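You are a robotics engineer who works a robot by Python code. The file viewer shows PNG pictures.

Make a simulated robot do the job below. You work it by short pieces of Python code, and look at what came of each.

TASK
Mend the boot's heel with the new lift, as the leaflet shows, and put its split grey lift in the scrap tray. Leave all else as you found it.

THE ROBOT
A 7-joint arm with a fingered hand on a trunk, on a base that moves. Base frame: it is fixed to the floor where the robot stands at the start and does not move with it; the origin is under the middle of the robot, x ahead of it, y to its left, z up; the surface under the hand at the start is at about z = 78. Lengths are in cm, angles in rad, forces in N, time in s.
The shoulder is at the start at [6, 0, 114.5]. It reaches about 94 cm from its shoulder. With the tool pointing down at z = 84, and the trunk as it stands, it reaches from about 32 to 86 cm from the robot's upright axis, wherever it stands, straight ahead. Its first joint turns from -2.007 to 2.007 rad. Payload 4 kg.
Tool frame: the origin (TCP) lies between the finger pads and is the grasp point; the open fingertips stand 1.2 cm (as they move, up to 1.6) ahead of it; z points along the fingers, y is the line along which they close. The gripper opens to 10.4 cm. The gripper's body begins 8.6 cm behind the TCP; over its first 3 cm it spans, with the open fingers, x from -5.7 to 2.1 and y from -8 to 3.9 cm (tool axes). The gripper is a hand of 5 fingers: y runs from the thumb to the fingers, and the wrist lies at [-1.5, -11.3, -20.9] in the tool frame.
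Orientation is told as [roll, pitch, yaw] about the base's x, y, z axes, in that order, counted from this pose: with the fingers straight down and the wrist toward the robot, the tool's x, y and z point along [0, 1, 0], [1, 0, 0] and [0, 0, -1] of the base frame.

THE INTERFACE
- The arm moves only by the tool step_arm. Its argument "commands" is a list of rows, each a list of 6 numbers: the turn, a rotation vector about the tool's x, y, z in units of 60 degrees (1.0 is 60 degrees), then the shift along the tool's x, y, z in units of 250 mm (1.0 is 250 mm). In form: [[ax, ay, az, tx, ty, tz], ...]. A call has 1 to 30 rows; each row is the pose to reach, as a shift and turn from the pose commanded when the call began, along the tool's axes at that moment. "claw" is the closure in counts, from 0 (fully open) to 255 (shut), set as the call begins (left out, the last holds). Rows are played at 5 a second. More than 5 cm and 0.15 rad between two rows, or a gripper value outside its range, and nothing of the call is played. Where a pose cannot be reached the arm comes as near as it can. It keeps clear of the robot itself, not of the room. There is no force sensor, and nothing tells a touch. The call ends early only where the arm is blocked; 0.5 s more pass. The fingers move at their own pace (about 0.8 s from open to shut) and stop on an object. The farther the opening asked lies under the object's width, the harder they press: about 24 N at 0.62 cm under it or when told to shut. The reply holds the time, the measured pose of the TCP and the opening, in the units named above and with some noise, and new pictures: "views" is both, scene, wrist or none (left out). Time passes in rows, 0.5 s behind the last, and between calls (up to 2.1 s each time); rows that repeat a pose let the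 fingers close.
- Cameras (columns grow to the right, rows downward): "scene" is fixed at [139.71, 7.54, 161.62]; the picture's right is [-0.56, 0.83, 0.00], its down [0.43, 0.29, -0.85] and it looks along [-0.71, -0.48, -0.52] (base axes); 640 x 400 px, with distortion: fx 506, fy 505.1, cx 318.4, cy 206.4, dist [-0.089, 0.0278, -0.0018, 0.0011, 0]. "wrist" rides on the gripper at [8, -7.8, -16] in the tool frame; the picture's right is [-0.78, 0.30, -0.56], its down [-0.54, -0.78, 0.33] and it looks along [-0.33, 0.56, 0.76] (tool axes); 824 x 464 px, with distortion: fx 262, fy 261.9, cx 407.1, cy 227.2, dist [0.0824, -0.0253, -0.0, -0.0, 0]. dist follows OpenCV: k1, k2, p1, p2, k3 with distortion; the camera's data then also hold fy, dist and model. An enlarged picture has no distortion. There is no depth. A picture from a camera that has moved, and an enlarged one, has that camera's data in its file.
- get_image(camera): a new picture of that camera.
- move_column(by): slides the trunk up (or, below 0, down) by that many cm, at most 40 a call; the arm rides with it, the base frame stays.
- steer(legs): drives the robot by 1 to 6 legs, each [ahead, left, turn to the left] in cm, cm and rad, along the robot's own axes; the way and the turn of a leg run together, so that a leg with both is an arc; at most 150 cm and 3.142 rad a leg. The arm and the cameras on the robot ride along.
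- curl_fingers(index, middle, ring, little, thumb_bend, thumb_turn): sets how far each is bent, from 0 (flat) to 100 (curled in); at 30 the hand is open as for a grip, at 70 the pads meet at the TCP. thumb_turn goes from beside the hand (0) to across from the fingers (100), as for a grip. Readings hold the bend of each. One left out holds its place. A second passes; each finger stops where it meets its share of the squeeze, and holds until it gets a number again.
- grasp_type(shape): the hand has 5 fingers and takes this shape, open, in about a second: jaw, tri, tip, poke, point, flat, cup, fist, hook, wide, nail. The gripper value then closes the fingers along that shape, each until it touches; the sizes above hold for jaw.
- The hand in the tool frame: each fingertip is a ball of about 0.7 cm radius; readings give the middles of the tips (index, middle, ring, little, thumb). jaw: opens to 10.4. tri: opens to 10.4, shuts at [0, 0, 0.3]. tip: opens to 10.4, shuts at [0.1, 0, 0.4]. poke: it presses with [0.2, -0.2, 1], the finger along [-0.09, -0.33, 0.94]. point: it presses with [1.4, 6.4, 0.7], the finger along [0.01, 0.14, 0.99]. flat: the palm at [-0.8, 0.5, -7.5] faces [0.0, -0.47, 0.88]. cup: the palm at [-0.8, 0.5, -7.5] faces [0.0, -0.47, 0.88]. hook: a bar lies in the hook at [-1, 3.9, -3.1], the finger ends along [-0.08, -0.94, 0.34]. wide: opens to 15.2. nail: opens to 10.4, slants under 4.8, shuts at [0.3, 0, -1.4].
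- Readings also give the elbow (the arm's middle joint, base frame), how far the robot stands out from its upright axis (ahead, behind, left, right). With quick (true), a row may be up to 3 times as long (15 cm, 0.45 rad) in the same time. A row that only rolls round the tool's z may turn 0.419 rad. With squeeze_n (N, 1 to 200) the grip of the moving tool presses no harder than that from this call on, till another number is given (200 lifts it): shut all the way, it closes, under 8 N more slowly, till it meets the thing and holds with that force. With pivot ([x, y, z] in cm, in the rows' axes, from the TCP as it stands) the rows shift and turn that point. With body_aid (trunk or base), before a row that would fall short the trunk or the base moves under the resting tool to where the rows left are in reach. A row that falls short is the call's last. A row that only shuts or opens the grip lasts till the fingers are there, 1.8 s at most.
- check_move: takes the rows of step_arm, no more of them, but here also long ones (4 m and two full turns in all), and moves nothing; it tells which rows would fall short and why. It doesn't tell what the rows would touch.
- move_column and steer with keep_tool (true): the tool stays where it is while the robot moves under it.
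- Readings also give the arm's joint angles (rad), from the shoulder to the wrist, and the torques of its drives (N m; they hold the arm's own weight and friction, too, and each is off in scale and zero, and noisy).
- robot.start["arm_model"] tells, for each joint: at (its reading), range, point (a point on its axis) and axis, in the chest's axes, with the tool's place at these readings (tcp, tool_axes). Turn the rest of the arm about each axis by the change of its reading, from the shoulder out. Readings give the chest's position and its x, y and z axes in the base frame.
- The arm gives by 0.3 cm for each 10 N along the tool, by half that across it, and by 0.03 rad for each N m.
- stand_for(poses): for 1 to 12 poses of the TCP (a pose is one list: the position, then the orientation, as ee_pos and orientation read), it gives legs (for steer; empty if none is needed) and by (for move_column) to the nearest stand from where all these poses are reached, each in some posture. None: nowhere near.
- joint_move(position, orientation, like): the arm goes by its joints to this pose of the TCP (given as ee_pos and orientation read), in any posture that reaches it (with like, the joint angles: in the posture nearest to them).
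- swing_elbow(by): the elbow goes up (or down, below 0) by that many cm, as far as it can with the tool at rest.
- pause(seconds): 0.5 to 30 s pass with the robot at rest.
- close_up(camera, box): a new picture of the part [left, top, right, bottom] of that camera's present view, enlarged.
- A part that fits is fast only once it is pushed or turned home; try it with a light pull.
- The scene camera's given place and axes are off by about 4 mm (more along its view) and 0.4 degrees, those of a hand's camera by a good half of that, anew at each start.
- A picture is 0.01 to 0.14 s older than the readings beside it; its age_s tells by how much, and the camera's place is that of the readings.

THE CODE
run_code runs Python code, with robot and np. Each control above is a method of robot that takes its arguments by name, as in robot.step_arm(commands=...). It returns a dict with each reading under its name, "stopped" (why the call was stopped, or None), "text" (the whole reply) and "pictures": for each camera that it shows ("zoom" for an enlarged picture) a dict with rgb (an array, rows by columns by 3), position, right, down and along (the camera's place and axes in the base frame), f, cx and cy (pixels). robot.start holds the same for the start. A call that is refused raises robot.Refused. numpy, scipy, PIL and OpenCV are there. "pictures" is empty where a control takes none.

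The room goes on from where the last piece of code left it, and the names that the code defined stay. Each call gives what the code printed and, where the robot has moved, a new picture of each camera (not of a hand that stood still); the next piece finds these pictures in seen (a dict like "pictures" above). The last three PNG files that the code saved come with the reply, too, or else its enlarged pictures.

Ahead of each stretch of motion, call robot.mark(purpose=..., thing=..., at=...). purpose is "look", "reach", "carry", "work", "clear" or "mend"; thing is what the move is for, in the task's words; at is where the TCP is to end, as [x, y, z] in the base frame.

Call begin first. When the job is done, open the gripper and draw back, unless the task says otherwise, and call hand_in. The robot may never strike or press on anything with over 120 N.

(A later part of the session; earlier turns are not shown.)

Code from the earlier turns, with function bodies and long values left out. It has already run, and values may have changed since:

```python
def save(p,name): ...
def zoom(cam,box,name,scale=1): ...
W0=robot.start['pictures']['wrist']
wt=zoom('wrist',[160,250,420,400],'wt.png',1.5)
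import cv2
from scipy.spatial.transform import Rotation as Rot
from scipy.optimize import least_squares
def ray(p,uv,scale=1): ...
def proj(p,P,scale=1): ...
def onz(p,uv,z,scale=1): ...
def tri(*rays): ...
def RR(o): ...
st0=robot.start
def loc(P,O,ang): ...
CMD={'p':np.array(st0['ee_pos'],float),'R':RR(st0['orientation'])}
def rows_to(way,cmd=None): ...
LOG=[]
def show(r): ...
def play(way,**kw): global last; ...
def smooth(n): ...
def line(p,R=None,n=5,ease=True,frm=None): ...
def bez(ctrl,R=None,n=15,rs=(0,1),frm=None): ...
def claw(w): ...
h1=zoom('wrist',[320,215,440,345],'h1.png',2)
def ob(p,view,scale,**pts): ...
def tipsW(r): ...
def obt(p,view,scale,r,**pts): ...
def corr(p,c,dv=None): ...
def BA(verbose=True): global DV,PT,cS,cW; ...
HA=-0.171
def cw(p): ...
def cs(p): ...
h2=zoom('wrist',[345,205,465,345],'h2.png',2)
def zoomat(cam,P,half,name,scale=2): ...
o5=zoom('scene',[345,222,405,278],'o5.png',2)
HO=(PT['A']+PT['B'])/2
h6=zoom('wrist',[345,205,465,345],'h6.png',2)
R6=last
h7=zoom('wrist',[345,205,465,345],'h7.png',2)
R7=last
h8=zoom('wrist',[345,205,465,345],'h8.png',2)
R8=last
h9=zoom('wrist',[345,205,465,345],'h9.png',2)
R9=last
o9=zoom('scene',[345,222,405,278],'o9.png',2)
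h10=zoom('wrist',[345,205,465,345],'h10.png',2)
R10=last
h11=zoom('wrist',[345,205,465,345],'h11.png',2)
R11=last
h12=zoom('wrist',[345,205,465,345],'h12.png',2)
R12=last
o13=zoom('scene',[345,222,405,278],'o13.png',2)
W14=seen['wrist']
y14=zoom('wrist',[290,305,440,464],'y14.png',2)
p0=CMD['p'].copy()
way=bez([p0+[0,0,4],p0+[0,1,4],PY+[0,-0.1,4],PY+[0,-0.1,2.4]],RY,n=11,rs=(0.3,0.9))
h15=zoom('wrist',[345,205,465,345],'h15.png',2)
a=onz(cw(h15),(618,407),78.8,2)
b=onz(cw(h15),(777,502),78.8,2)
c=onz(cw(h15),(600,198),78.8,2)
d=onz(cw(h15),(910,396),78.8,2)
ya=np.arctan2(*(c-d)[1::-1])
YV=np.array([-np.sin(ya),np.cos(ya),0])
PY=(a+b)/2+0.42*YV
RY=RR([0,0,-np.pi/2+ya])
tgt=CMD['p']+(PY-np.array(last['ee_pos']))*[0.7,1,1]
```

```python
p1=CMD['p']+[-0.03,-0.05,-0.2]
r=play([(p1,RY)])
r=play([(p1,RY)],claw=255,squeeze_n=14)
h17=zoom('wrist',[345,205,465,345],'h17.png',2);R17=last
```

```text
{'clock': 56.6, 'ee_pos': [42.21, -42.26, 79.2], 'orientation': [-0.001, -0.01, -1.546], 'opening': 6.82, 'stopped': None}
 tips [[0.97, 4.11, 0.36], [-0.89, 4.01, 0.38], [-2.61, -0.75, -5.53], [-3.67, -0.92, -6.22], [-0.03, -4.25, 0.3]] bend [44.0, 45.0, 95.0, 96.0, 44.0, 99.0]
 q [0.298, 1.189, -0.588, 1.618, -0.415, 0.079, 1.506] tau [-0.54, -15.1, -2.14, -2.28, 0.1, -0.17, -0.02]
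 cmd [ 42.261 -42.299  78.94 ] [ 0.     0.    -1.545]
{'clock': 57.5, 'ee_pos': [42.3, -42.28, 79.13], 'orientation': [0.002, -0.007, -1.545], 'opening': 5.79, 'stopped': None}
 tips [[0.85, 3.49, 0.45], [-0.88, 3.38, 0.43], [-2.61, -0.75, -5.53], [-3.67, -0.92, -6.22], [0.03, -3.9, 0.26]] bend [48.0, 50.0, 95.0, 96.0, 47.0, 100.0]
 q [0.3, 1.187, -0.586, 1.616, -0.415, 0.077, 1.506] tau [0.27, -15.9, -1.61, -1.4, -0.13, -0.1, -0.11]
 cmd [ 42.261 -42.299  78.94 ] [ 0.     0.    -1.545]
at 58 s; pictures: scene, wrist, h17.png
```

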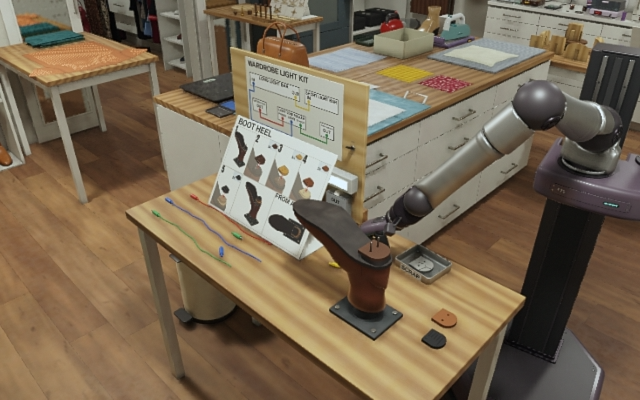

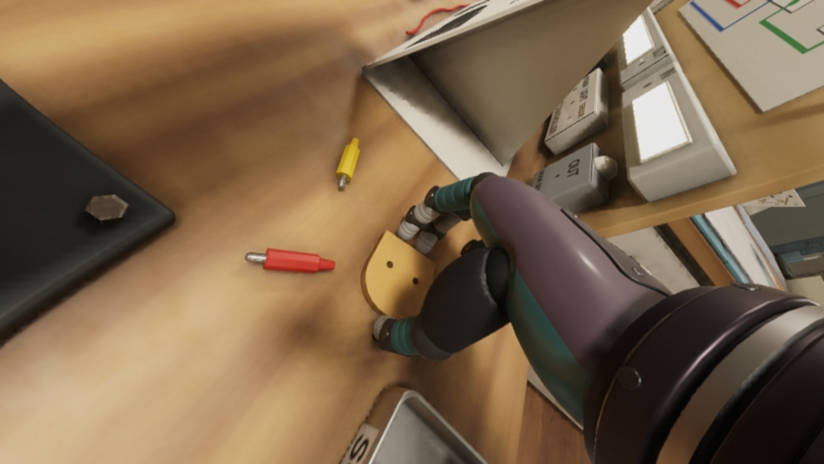

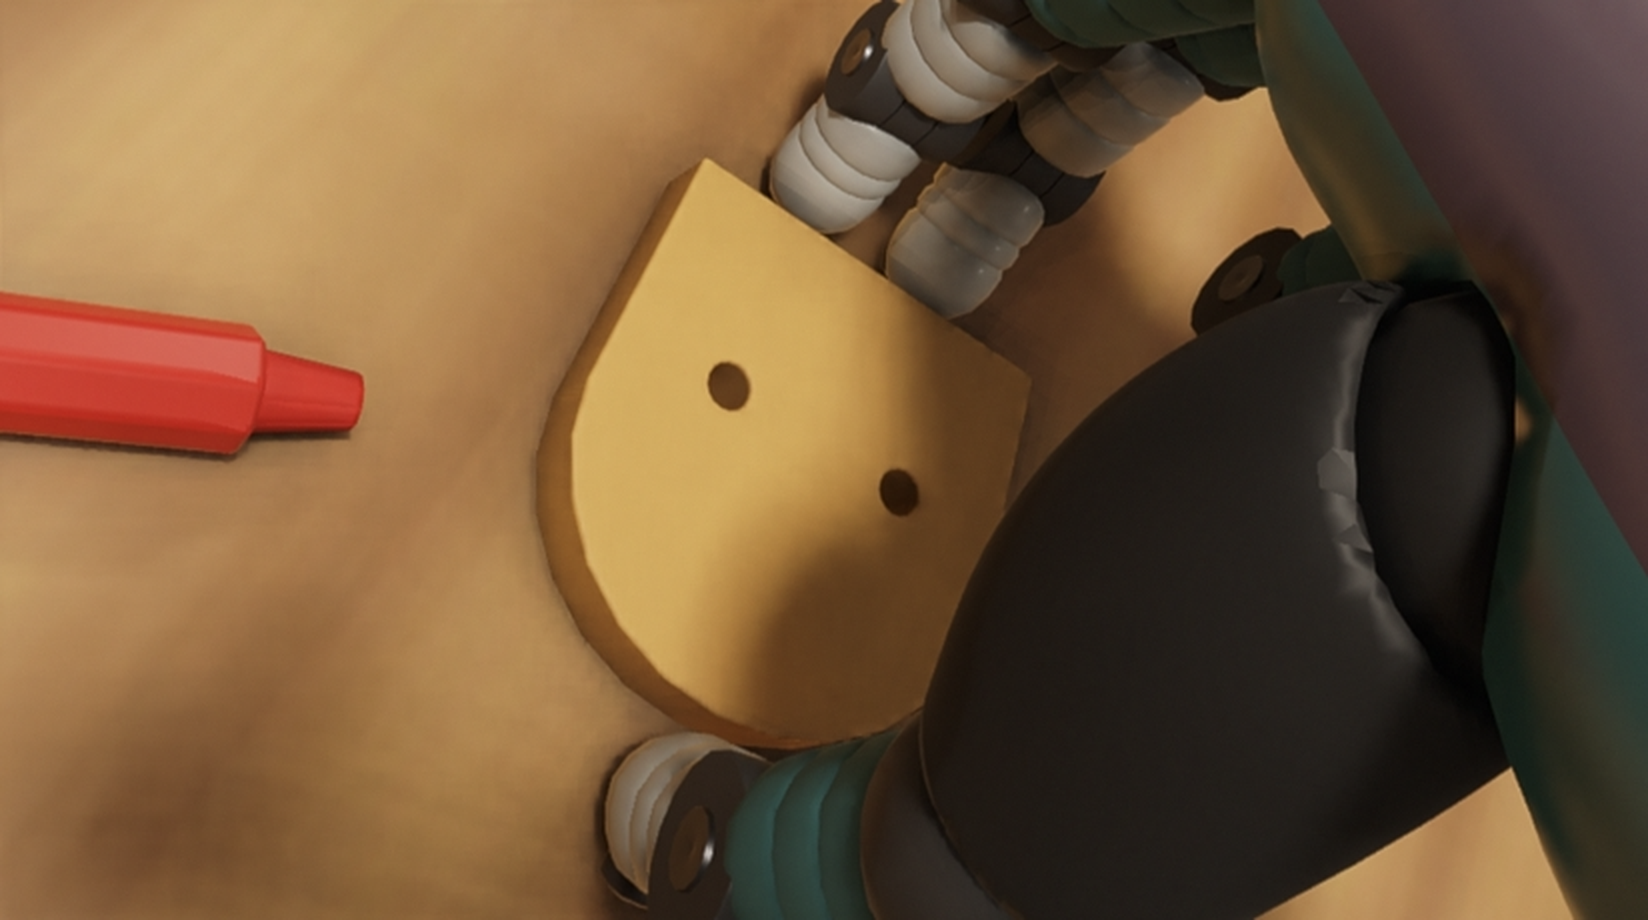

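```python
p2=p1+[0,0,0.08]
r=play([(p2,RY)]*3,claw=255,squeeze_n=22)
h18=zoom('wrist',[345,205,465,345],'h18.png',2);R18=last
```

```text
{'clock': 58.9, 'ee_pos': [42.3, -42.23, 79.14], 'orientation': [0.003, -0.007, -1.543], 'opening': 4.79, 'stopped': None}
 tips [[0.9, 2.92, 0.43], [-0.9, 2.91, 0.4], [-2.52, -0.69, -5.7], [-3.58, -0.83, -6.4], [-0.07, -3.59, 0.32]] bend [53.0, 54.0, 97.0, 97.0, 51.0, 100.0]
 q [0.298, 1.187, -0.586, 1.62, -0.415, 0.073, 1.506] tau [1.14, -16.43, -2.59, -1.46, -0.22, 0.16, -0.16]
 cmd [ 42.261 -42.299  79.02 ] [ 0.     0.    -1.545]
at 59 s; pictures: scene, wrist, h18.png
```

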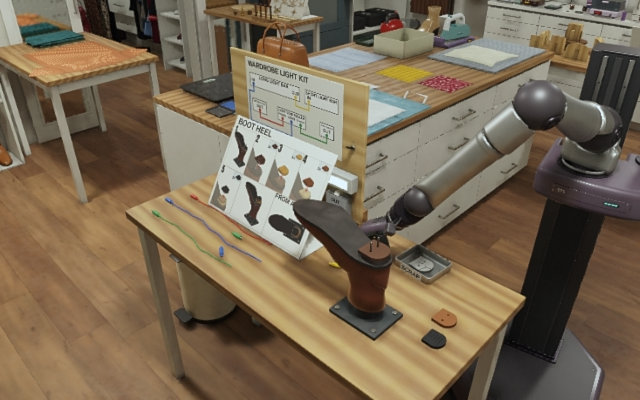

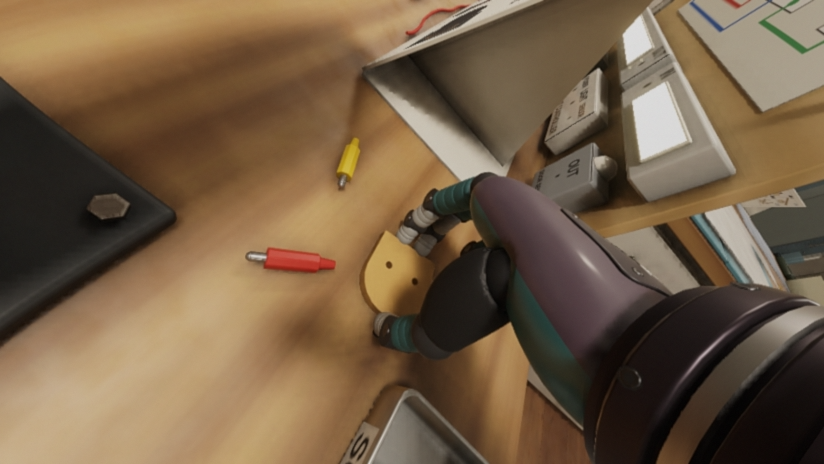

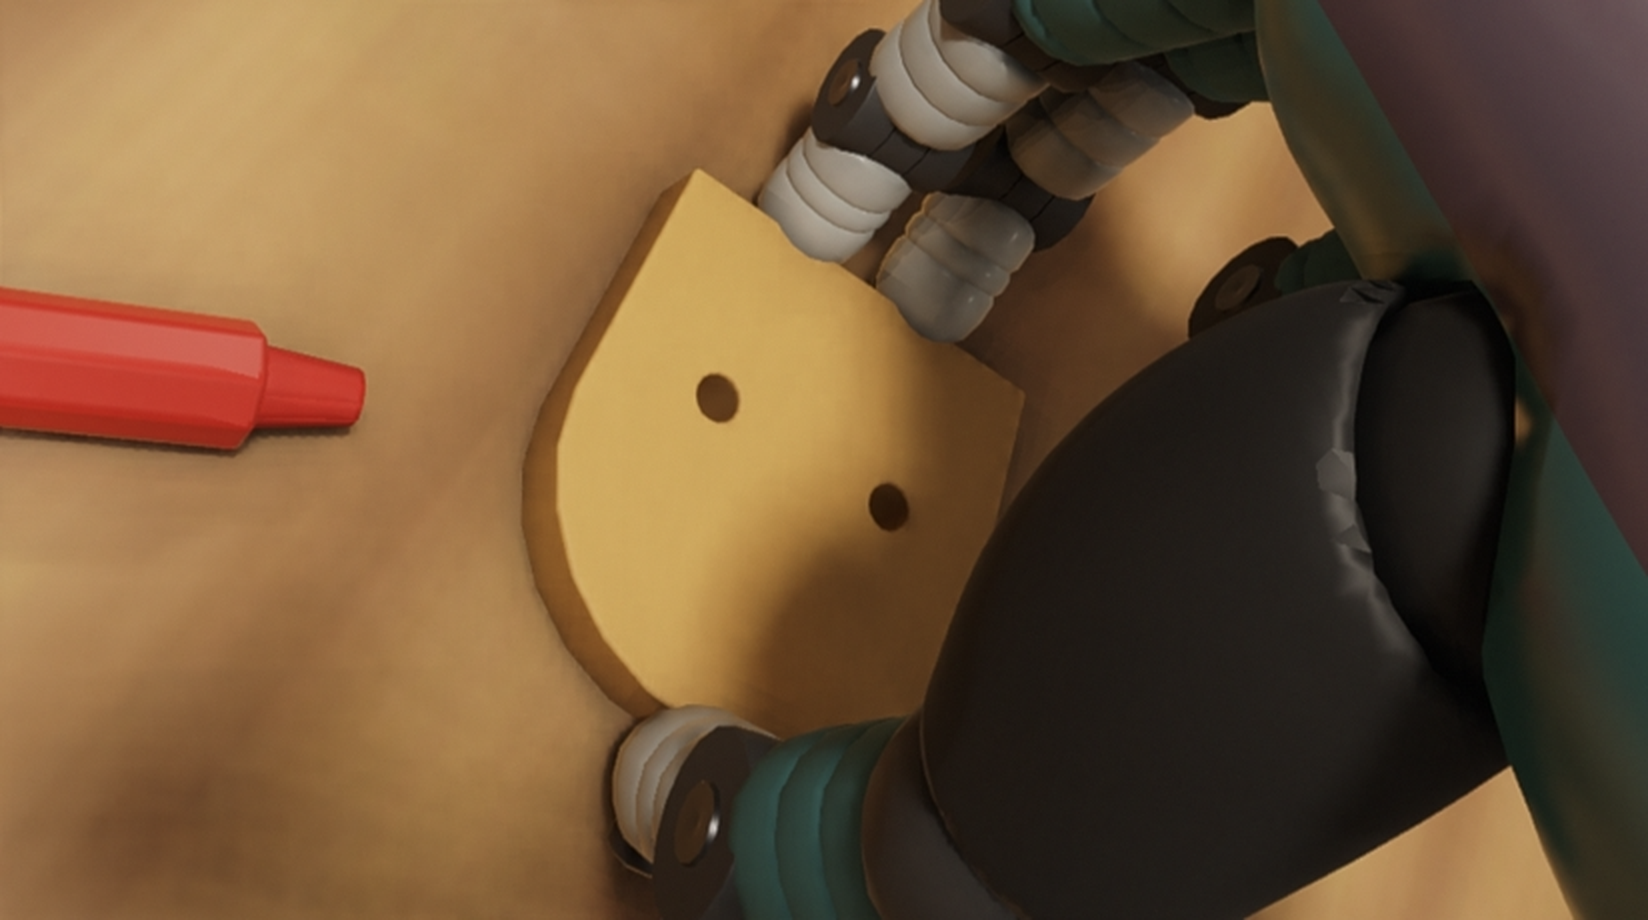

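```python
robot.mark(purpose='carry',thing='new yellow lift',at=(p2+[0,0,3]).tolist())
r=play([(p2+[0,0,d],RY) for d in (0.3,0.8,1.5,2.3,3.0)])
h19=zoom('wrist',[345,205,465,345],'h19.png',2);R19=last
```

```text
{'clock': 60.5, 'ee_pos': [42.16, -42.15, 81.94], 'orientation': [-0.003, -0.003, -1.545], 'opening': 4.44, 'stopped': None}
 tips [[0.83, 2.8, 0.33], [-0.89, 2.84, 0.38], [-2.54, -0.46, -6.42], [-3.77, -0.53, -6.96], [-0.05, -3.63, 0.29]] bend [54.0, 54.0, 100.0, 100.0, 52.0, 100.0]
 q [0.314, 1.103, -0.569, 1.649, -0.429, 0.113, 1.463] tau [0.66, -19.71, -4.32, -3.89, -0.18, -0.17, -0.06]
 cmd [ 42.261 -42.299  82.02 ] [ 0.     0.    -1.545]
at 61 s; pictures: scene, wrist, h19.png
```

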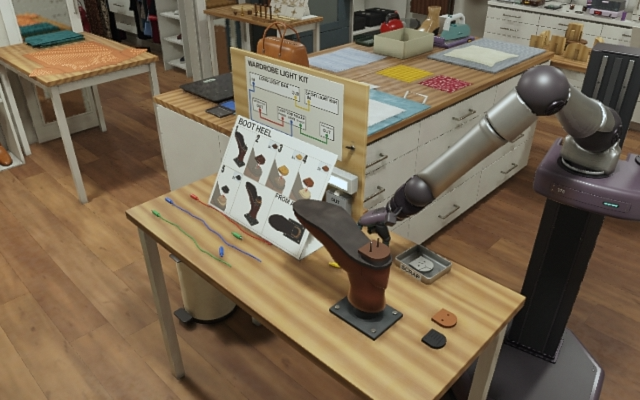

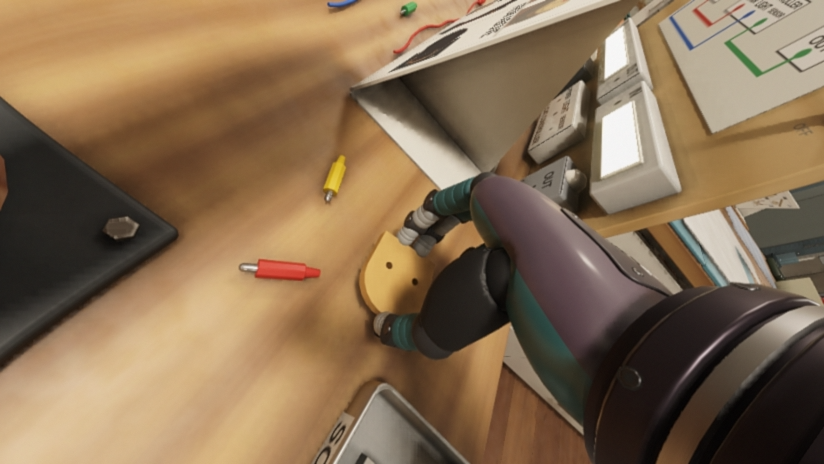

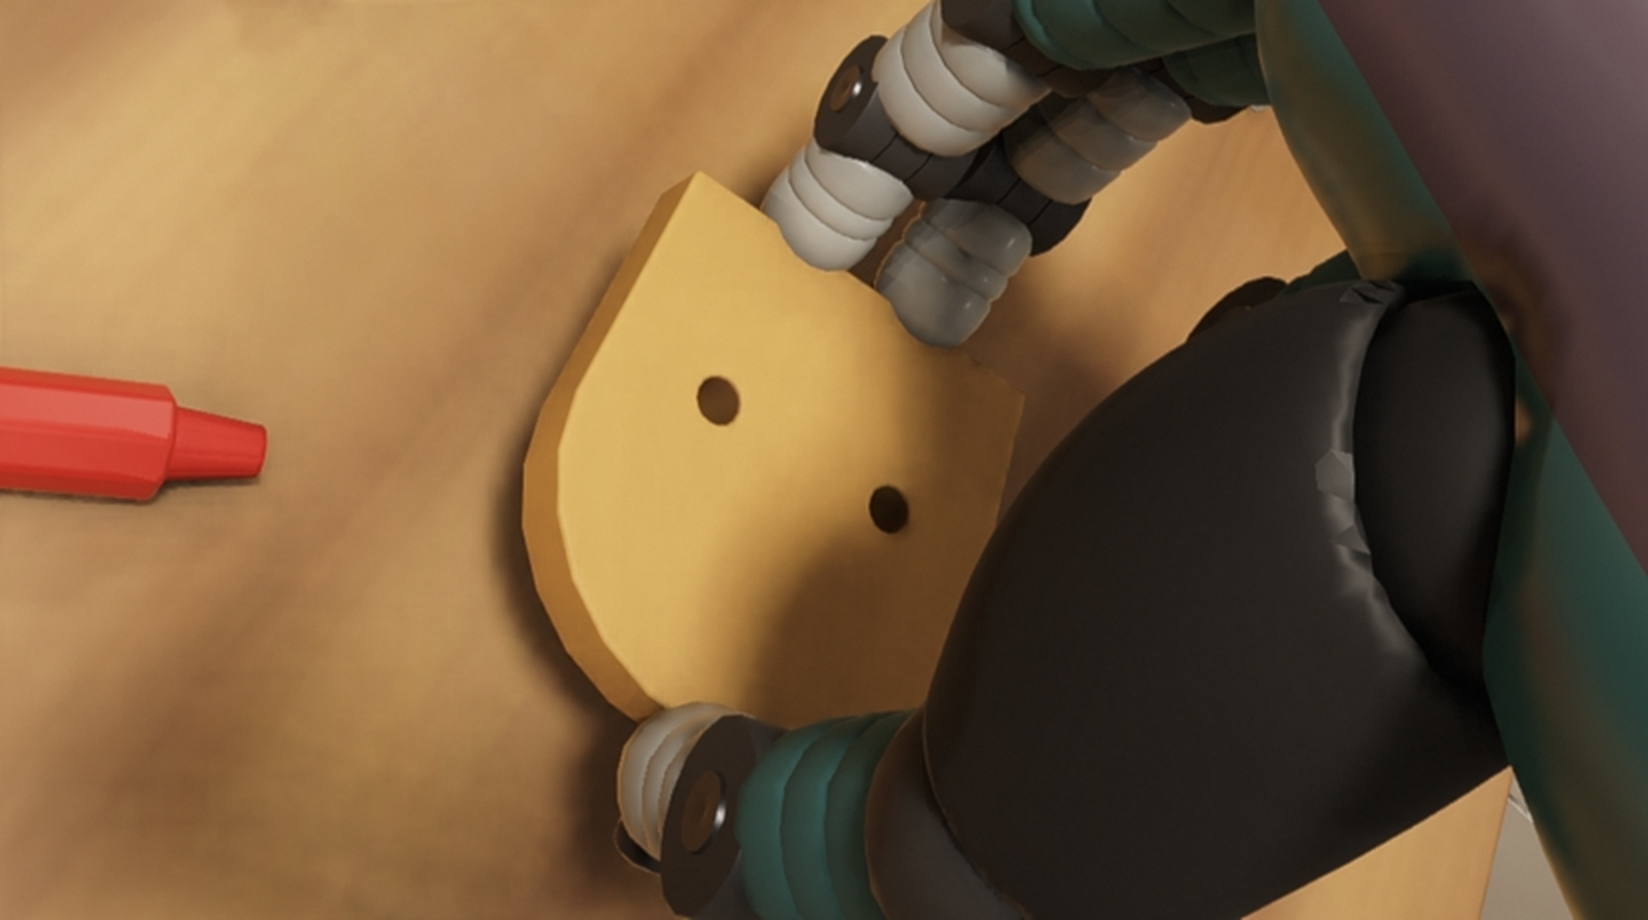

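```python
ob(o13,'S',2,p1=(586,285),p2=(686,218))
ob(h10,'w10',2,p1=(816,331),p2=(991,446),b3=(258,247),lb=(1265,165),c1=(763,554),c2=(745,688),c3=(900,261),c4=(717,134))
ob(o9,'S',2,c1=(713,384),c2=(797,410),c3=(524,263),c4=(408,338))
ob(h6,'w6',2,p1=(748,364),p2=(923,473),b3=(235,264),lb=(1241,179),oA=(711,156),oB=(1016,361),yh2=(1083,242),gA=(660,172),bA=(609,188))
ob(o5,'S',2,oB=(616,161))
BA()
print(loc([PT['p1'],PT['p2']],HO,HA),np.linalg.norm(PT['p1']-PT['p2']))
def toolpose(p):
    # TCP pose implied by the picture's nominal camera pose
    M=np.stack([p['right'],p['down'],p['along']],1); R=M@MCT.T; return p['position']-R@CT,R
Ms=[];Cs=[]
for p,r in [(W0,st0),(h2,LOG[1][2]),(h6,R6),(h7,R7),(h8,R8),(h10,R10),(h11,R11),(h12,R12),(h9,R9),(h18,R18),(h19,R19)]:
    R=RR(r['orientation']);Ms.append(R.T@np.stack([p['right'],p['down'],p['along']],1));Cs.append(R.T@(p['position']-r['ee_pos']))
MCT=Rot.from_matrix(Ms).mean().as_matrix();CT=np.mean(Cs,0);print(np.array(Cs).T,CT)
p,R=toolpose(h18)
Hy=np.array([R.T@(onz(cw(h18),q,78.8,2)-p) for q in [(717,398),(888,507),(698,169),(1024,393)]]);print(Hy,np.linalg.norm(Hy[0]-Hy[1]),np.linalg.norm(Hy[2]-Hy[3]))
```

```text
cS [ 0.315 -0.224 -1.095  0.002 -0.007 -0.004] cW [-0.217  0.303  0.417 -0.001 -0.    -0.001] {'w0': array([ 0.014,  0.02 , -0.011,  0.001, -0.001,  0.   ]), 'w1': array([-0.033, -0.014, -0.002,  0.   ,  0.001,  0.   ]), 'w10': array([ 0.004, -0.066,  0.065, -0.   ,  0.   ,  0.   ]), 'w2': array([ 0.028,  0.051,  0.016, -0.   ,  0.   , -0.   ]), 'w5': array([-0.013, -0.009, -0.01 ,  0.   , -0.   , -0.   ]), 'w6': array([-0.041,  0.013, -0.006, -0.   ,  0.001, -0.   ])} rms 0.4837439899692643
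A [ 62.908 -34.196 100.557]
B [ 58.692 -33.458 100.583]
b1 [ 57.954 -26.587  79.412]
b2 [ 65.89  -27.937  79.4  ]
b3 [ 64.039 -38.802  79.487]
bA [ 63.471 -34.262  97.862]
c1 [ 61.669 -29.918  98.735]
c2 [ 61.62  -28.543  98.8  ]
c3 [ 60.622 -33.773  98.784]
c4 [ 63.245 -34.297  98.722]
cr [ 61.594 -28.518  98.733]
g1 [ 62.864 -30.567 100.596]
g2 [ 59.91  -30.066 100.612]
g3 [ 62.383 -33.501 100.63 ]
g4 [ 59.408 -33.019 100.622]
gA [ 63.277 -34.235  98.772]
kA [ 61.612 -18.06   78.953]
kB [ 57.328 -17.445  78.907]
lb [ 34.288 -54.856  78.232]
lt [ 38.384 -55.693 104.349]
oA [ 63.071 -34.224  99.625]
oB [ 58.559 -33.393  99.683]
p1 [ 62.391 -31.774 100.23 ]
p2 [ 60.071 -31.343 100.278]
yc1 [ 44.613 -51.817  78.804]
yc2 [ 39.619 -51.558  78.801]
yh1 [ 43.471 -49.454  78.814]
yh2 [ 41.063 -49.337  78.797]
yp [ 50.208 -50.362  78.438]
[]
[[ 0.52   0.276  1.136  0.337 -0.632 -1.063 -0.664  0.079 -0.071  0.892 -0.673 -1.737]
 [-0.051  0.505 -1.212 -0.354  0.308 -1.109  0.339  0.108  0.392 -2.09   0.748  0.613]]
[[ 1.235  2.308]
 [-1.124  2.338]] 2.3601402637605595
[[  8.07    8.03    8.049   8.109   8.121   8.107   8.106   7.848   8.113   7.929   7.974]
 [ -7.79   -7.634  -7.815  -7.855  -7.926  -7.753  -7.763  -7.791  -7.854  -7.742  -7.698]
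 [-16.08  -16.083 -16.13  -16.072 -15.988 -15.986 -15.986 -15.936 -15.978 -16.011 -16.077]] [  8.042  -7.784 -16.03 ]
[[ 1.237  0.032  0.336]
 [-1.168 -0.021  0.33 ]
 [ 2.46   2.34   0.357]
 [-2.506  2.232  0.345]] 2.4058971056548373 4.967400382989732
at 61 s; pictures: none, as the robot has not moved
```

```python
for p,u1,u2 in [(cs(o13),(586,285),(686,218)),(corr(h10,cW,DV['w10']),(816,331),(991,446)),(corr(h6,cW,DV['w6']),(748,364),(923,473))]:
    a=onz(p,u1,100.25,2);b=onz(p,u2,100.25,2);print((a+b)/2,np.linalg.norm(a-b),np.arctan2(*(a-b)[1::-1]))
PIN=np.array([61.235,-31.555,100.25]);PA=-0.174
RP=RR([0,0,-np.pi/2+PA+0.022])
OFF=np.array([-0.1,0.16,0.0])
hov=PIN-RP@Hy[:2].mean(0)+[0,0,0.9+0.75];print(hov)
robot.mark(purpose='carry',thing='new yellow lift to the heel pins',at=hov.tolist())
p0=CMD['p'].copy()
way=bez([p0+[0,1,20],(46,-37,110),(59,-32,108),hov-OFF+[0,0,2],hov-OFF],RP,n=24,rs=(0.2,0.85))
print(np.array([w[0] for w in way]).T)
```

```text
[ 61.224 -31.579 100.25 ] 2.418171715283219 -0.16229837931075022
[ 61.228 -31.554 100.25 ] 2.3671109586974604 -0.17962973036886398
[ 61.226 -31.559 100.25 ] 2.4034884432437122 -0.16728634049460378
[ 61.201 -31.544 102.233]
[[ 42.261  42.264  42.273  42.3    42.355  42.456  42.627  42.897  43.307  43.903  44.742  45.878  47.34   49.103  51.075  53.122  55.117  56.953
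   58.546  59.818  60.7    61.159  61.292  61.301]
 [-42.289 -42.257 -42.199 -42.111 -41.983 -41.804 -41.562 -41.241 -40.826 -40.296 -39.636 -38.838 -37.91  -36.894 -35.853 -34.858 -33.961 -33.196
  -32.582 -32.134 -31.857 -31.734 -31.706 -31.704]
 [ 82.226  82.822  83.771  85.037  86.584  88.373  90.365  92.515  94.773  97.076  99.346 101.476 103.336 104.796 105.775 106.267 106.327 106.033
  105.466 104.702 103.838 103.019 102.44  102.233]]
at 61 s; pictures: none, as the robot has not moved
```

```python
PA=-0.170; RP=RR([0,0,-np.pi/2+PA+0.022])
way=bez([p0+[0,1,20],(46,-37,110),(59,-32,108),hov-OFF+[0,0,2],hov-OFF],RP,n=24,rs=(0.2,0.85))
r=play(way)
WB=[345,205,465,345]; SB=[345,208,405,271]
h20=zoom('wrist',WB,'h20.png',2);R20=last
hs20=zoom('scene',SB,'hs20.png',2)
```

```text
{'clock': 66.5, 'ee_pos': [61.34, -31.57, 102.3], 'orientation': [-0.003, -0.002, -1.713], 'opening': 4.4, 'stopped': None}
 tips [[1.04, 2.76, 0.43], [-0.73, 2.76, 0.39], [-2.54, -0.46, -6.42], [-3.77, -0.53, -6.96], [-0.05, -3.63, 0.29]] bend [54.0, 54.0, 100.0, 100.0, 53.0, 100.0]
 q [0.133, 0.901, -0.41, 1.112, -0.36, 1.044, 1.504] tau [0.79, -21.58, -2.86, -7.39, -0.7, -0.11, -0.05]
 cmd [ 61.301 -31.704 102.233] [ 0.     0.    -1.719]
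at 66 s; pictures: scene, wrist, h20.png, hs20.png
```

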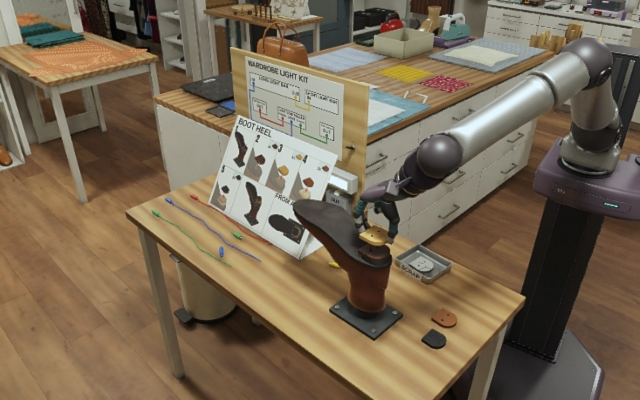

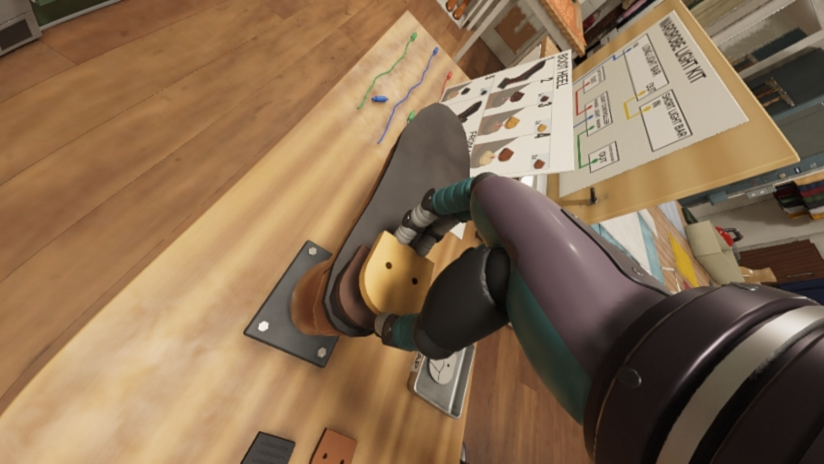

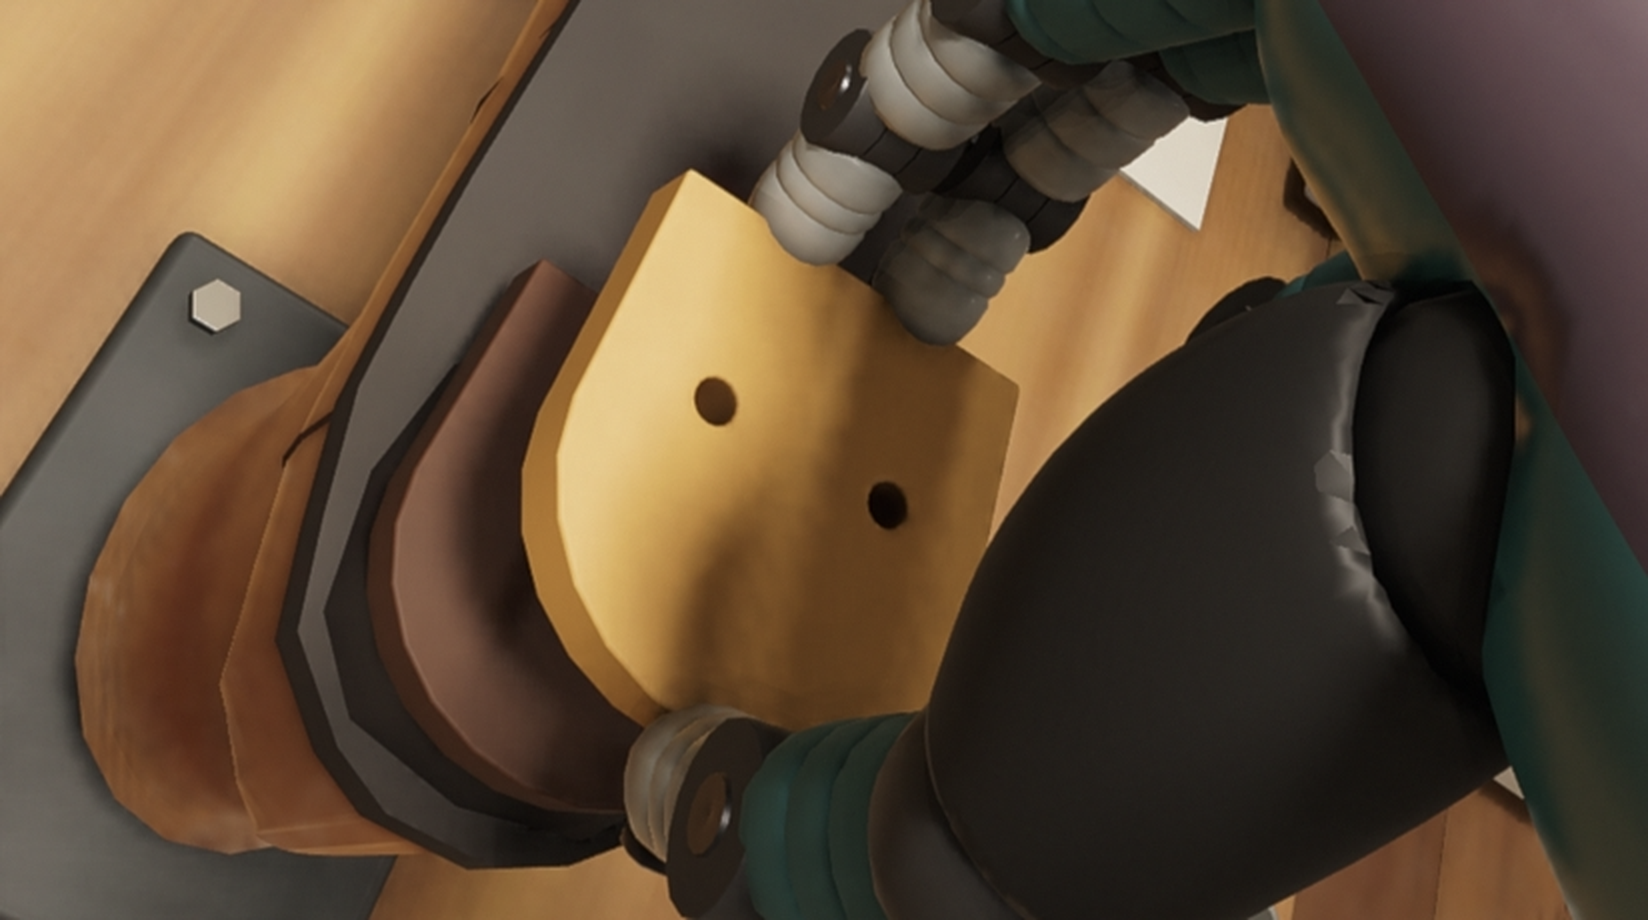

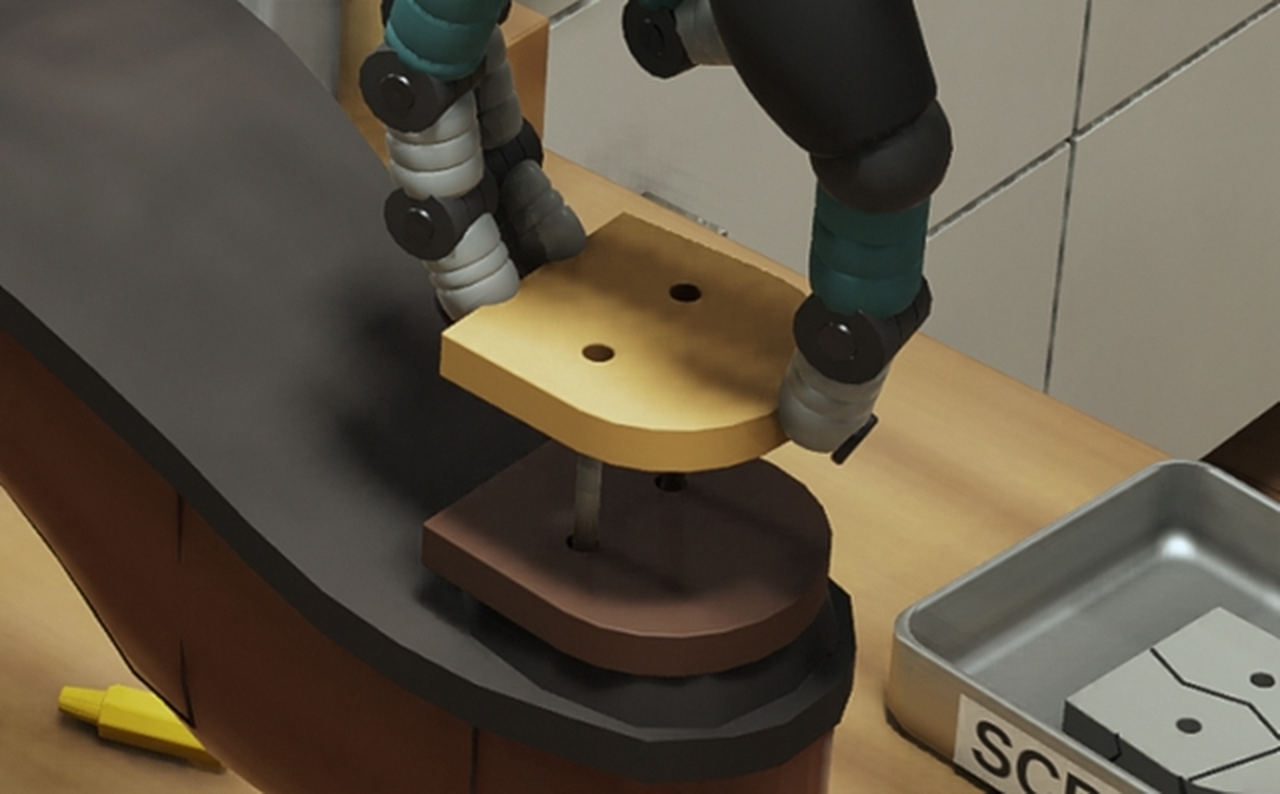

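```python
ob(h10,'w10',2,s1=(409,570),s2=(436,547));ob(h6,'w6',2,s1=(358,594),s2=(385,572));ob(h2,'w2',2,s1=(337,624),s2=(364,603));ob(h1,'w1',2,s1=(408,600),s2=(436,582))
ob(h12,'w12',2,s1=(284,634),s2=(311,615),b3=(203,311),lb=(1170,211),bN=(511,272))
ob(h20,'w20',2,s1=(298,630),s2=(327,613),b3=(216,305),lb=(1200,230),bN=(543,260))
ob(o13,'S',2,bN=(397,391))
BA(False);print(PT['s1'],PT['s2'],PT['bN'],PT['p1'],PT['p2'],DV['w20'])
def holec(p,uv,rad,scale=2):
    g=np.asarray(p['rgb'],float)[...,0];u,v=(np.array(uv)+0.5)/scale-0.5
    k=8;R=int(rad*1.7)+1;u0,v0=int(round(u)),int(round(v))
    sub=cv2.resize(g[v0-R:v0+R+1,u0-R:u0+R+1],None,fx=k,fy=k,interpolation=cv2.INTER_CUBIC)
    pts=[];c=np.array([(u-u0+R+0.5)*k-0.5,(v-v0+R+0.5)*k-0.5])
    from scipy.ndimage import map_coordinates,gaussian_filter1d
    rr=np.arange(0.3*rad*k,1.5*rad*k)
    for a in np.linspace(0,2*np.pi,48,endpoint=False):
        pr=map_coordinates(sub,[c[1]+rr*np.sin(a),c[0]+rr*np.cos(a)],order=1);d=gaussian_filter1d(pr,3,order=1);i=np.argmax(d)
        pts.append(c+rr[i]*np.array([np.cos(a),np.sin(a)]))
    (x,y),ax,_=cv2.fitEllipse(np.array(pts,np.float32))
    return ((np.array([x,y])+0.5)/k-0.5+[u0-R,v0-R]+0.5)*scale-0.5
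def fitlift(pw,ps,model,uw,us,stat,z0,tilt_sd=0.03):
    # model: name-> point in lift frame (origin between the holes on top face, x to hole 1, y to round end)
    def pose(x): return x[:3],Rot.from_euler('xyz',x[3:6]).as_matrix()
    def res(x):
        P,R=pose(x);dv=x[6:];q=corr(pw,cW,dv);o=[dv/[.07,.07,.07,.002,.002,.002],x[3:5]/tilt_sd]
        for k,uv in stat.items():o.append((proj(q,PT[k],2)[0]-uv)/1.5)
        for k,uv in uw.items():o.append((proj(q,P+R@model[k],2)[0]-uv)/(0.7 if k[0]=='h' else 1.5))
        for k,uv in us.items():o.append((proj(cs(ps),P+R@model[k],2)[0]-uv)/(0.7 if k[0]=='h' else 1.5))
        return np.concatenate(o)
    s=least_squares(res,np.r_[PIN[:2],z0,0,0,PA,np.zeros(6)]);x=s.x;P,R=pose(x)
    sd=np.sqrt(np.diag(np.linalg.inv(s.jac.T@s.jac)))
    print('top centre',P,'rpy',x[3:6],'sd',sd[:6],'\n dv',x[6:],'res',np.round(s.fun[8:],1))
    Bm=P+R@[0,0,-0.9];print('bottom centre - pin tips',Bm-PIN,' yaw err',x[5]-PA)
    return P,R,Bm-PIN,x[5]-PA
PIN=(PT['p1']+PT['p2'])/2;print(PIN)
MY={'h1':np.array([1.2,0,0]),'h2':np.array([-1.2,0,0]),'A':np.array([2.49,-2.3,0]),'B':np.array([-2.49,-2.3,0]),'Ab':np.array([2.49,-2.3,-0.9])}
uw={'h1':holec(h20,(716,401),11),'h2':holec(h20,(887,505),11),'A':(691,169),'B':(1020,386)}
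us={'h1':holec(hs20,(598,352),6.5),'h2':holec(hs20,(685,292),6.5),'A':(442,334),'B':(624,212),'Ab':(440,374)}
print(uw,us)
F=fitlift(h20,hs20,MY,uw,us,dict(s1=(298,630),s2=(327,613),b3=(216,305),lb=(1200,230),bN=(543,260)),102)
```

```text
[ 64.449 -29.298  96.179] [ 64.102 -29.69   95.83 ] [ 63.442 -34.323  97.836] [ 62.388 -31.772 100.231] [ 60.074 -31.34  100.282] [ 0.017 -0.026  0.011 -0.001  0.     0.   ]
[ 61.231 -31.556 100.257]
{'h1': array([715.091, 401.112]), 'h2': array([887.251, 504.699]), 'A': (691, 169), 'B': (1020, 386)} {'h1': array([597.787, 352.717]), 'h2': array([684.825, 292.46 ]), 'A': (442, 334), 'B': (624, 212), 'Ab': (440, 374)}
top centre [ 61.361 -31.512 101.937] rpy [ 0.006  0.001 -0.141] sd [0.026 0.015 0.024 0.007 0.005 0.003] 
 dv [ 0.021 -0.014  0.047 -0.001 -0.    -0.   ] res [ 0.4  0.6 -0.5 -0.9  0.1  0.2 -0.  -0.1 -0.3 -0.4  0.2 -0.4 -0.2  0.7 -0.  -0.3  0.3 -0.1  0.4 -0.1  0.1  0.2 -0.4 -1.  -1.  -0.7 -0.4  1.8]
bottom centre - pin tips [0.13  0.049 0.781]  yaw err 0.028832513070221638
at 66 s; pictures: none, as the robot has not moved
```

```python
def yawed(R,d): return Rot.from_rotvec([0,0,d]).as_matrix()@R
robot.mark(purpose='work',thing='new yellow lift: slide it onto the pins',at=[61.2,-31.55,99.1])
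r=play(line(CMD['p']+[-0.13,-0.05,-0.55],yawed(CMD['R'],-0.028),n=3))
h21=zoom('wrist',WB,'h21.png',2);R21=last
hs21=zoom('scene',SB,'hs21.png',2)
```

```text
{'clock': 67.3, 'ee_pos': [61.06, -31.71, 101.71], 'orientation': [-0.005, -0.002, -1.741], 'opening': 4.32, 'stopped': None}
 tips [[0.85, 2.72, 0.36], [-0.9, 2.79, 0.45], [-2.54, -0.46, -6.42], [-3.77, -0.53, -6.96], [-0.16, -3.48, 0.27]] bend [53.0, 54.0, 100.0, 100.0, 55.0, 100.0]
 q [0.134, 0.915, -0.415, 1.107, -0.354, 1.051, 1.525] tau [0.08, -20.82, -3.12, -7.32, -0.72, -0.13, 0.01]
 cmd [ 61.171 -31.754 101.683] [ 0.     0.    -1.747]
at 67 s; pictures: scene, wrist, h21.png, hs21.png
```

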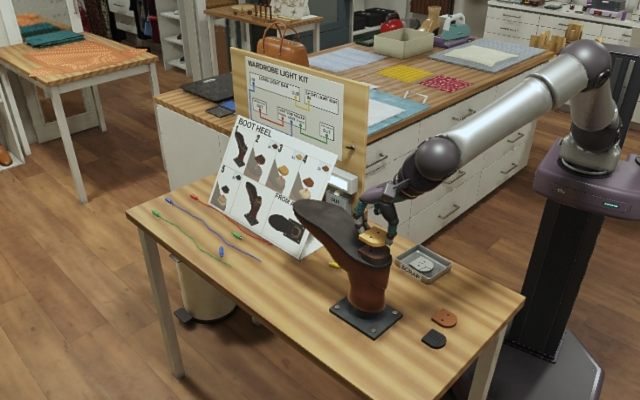

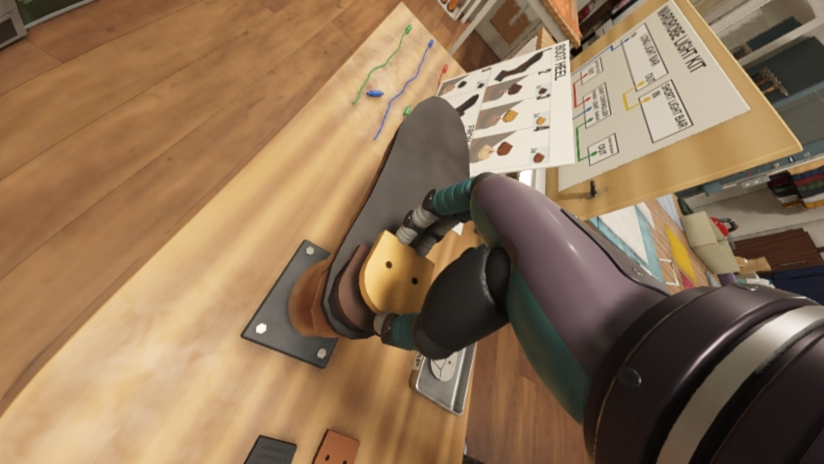

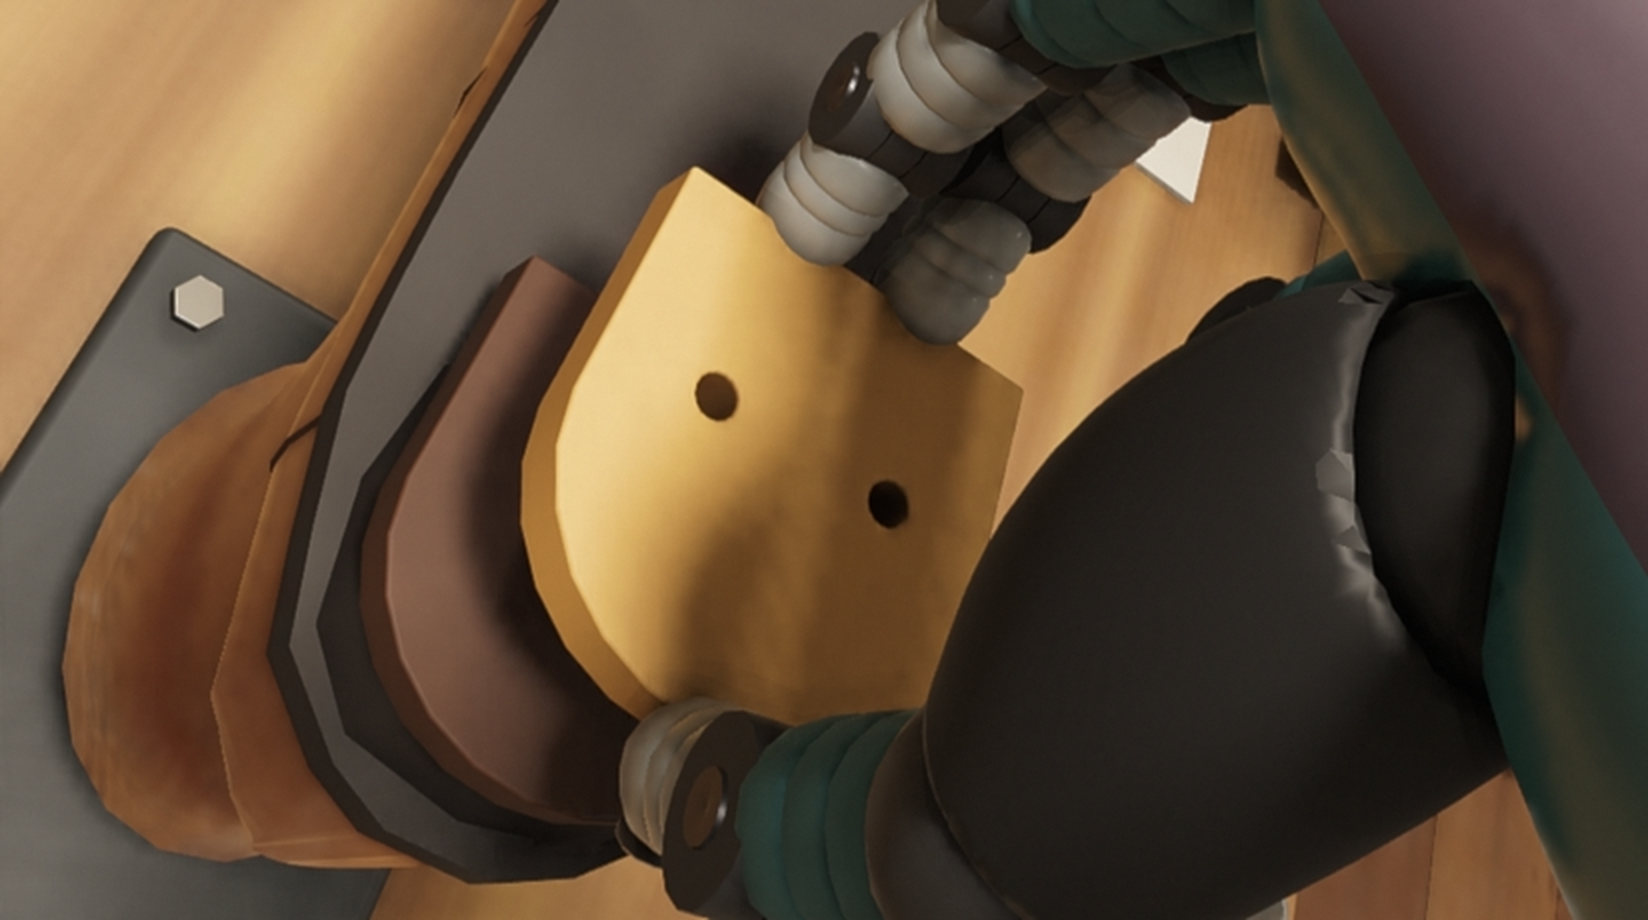

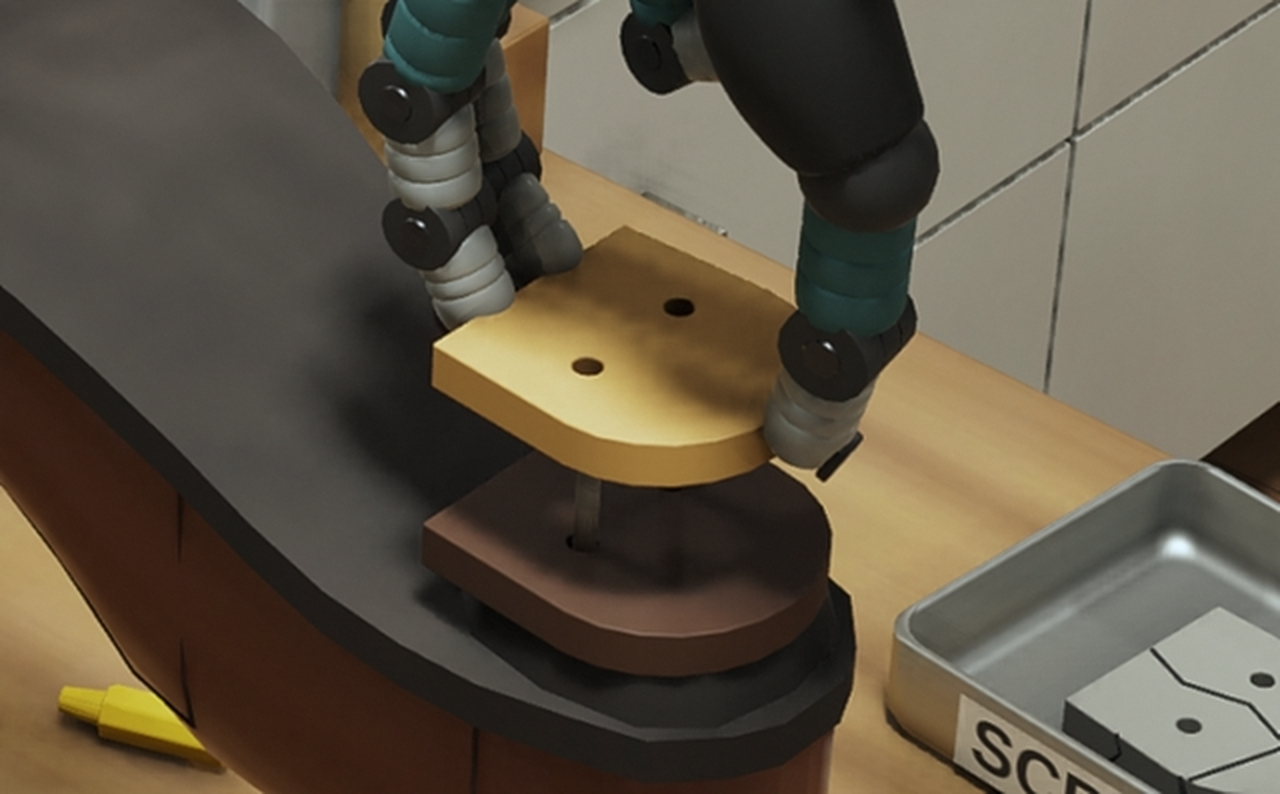

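```python
uw={'h1':holec(h21,(716,396),11),'h2':holec(h21,(888,503),11),'A':(695,165),'B':(1023,390)}
us={'h1':holec(hs21,(587,366),6.5),'h2':holec(hs21,(679,307),6.5),'A':(433,345),'B':(626,226),'Ab':(431,385)}
F=fitlift(h21,hs21,MY,uw,us,dict(s1=(289,646),s2=(317,628),b3=(199,301),lb=(1194,202),bN=(533,256)),101.4)
```

```text
top centre [ 61.127 -31.765 101.413] rpy [ 0.016  0.012 -0.189] sd [0.026 0.015 0.024 0.006 0.005 0.003] 
 dv [ 0.036 -0.15   0.094  0.    -0.     0.   ] res [-0.1  0.6  0.1 -1.6 -0.6  1.  -0.   0.2 -0.2  0.5  0.2 -0.7 -0.1  0.8 -0.2 -0.2  0.6 -0.7 -0.1 -0.4  0.8  0.8 -0.1 -0.9 -1.2 -0.5  0.5  1.6]
bottom centre - pin tips [-0.112 -0.193  0.257]  yaw err -0.019474418687794204
at 67 s; pictures: none, as the robot has not moved
```

```python
h22=zoom('wrist',WB,'h22.png',2)
hs22=zoom('scene',SB,'hs22.png',2)
print(h21['position'],h22['position'])
print(holec(h22,(716,396),11),holec(h22,(888,503),11),holec(hs22,(587,366),6.5),holec(hs22,(679,307),6.5));print(uw,us)
```

```text
[ 70.33 -25.26 117.58] [ 70.33 -25.26 117.58]
[715.886 396.252] [888.108 503.753] [587.25  366.301] [678.609 306.968]
{'h1': array([715.907, 396.266]), 'h2': array([888.096, 503.752]), 'A': (695, 165), 'B': (1023, 390)} {'h1': array([587.297, 366.323]), 'h2': array([678.681, 306.999]), 'A': (433, 345), 'B': (626, 226), 'Ab': (431, 385)}
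at 67 s; pictures: h22.png, hs22.png
```

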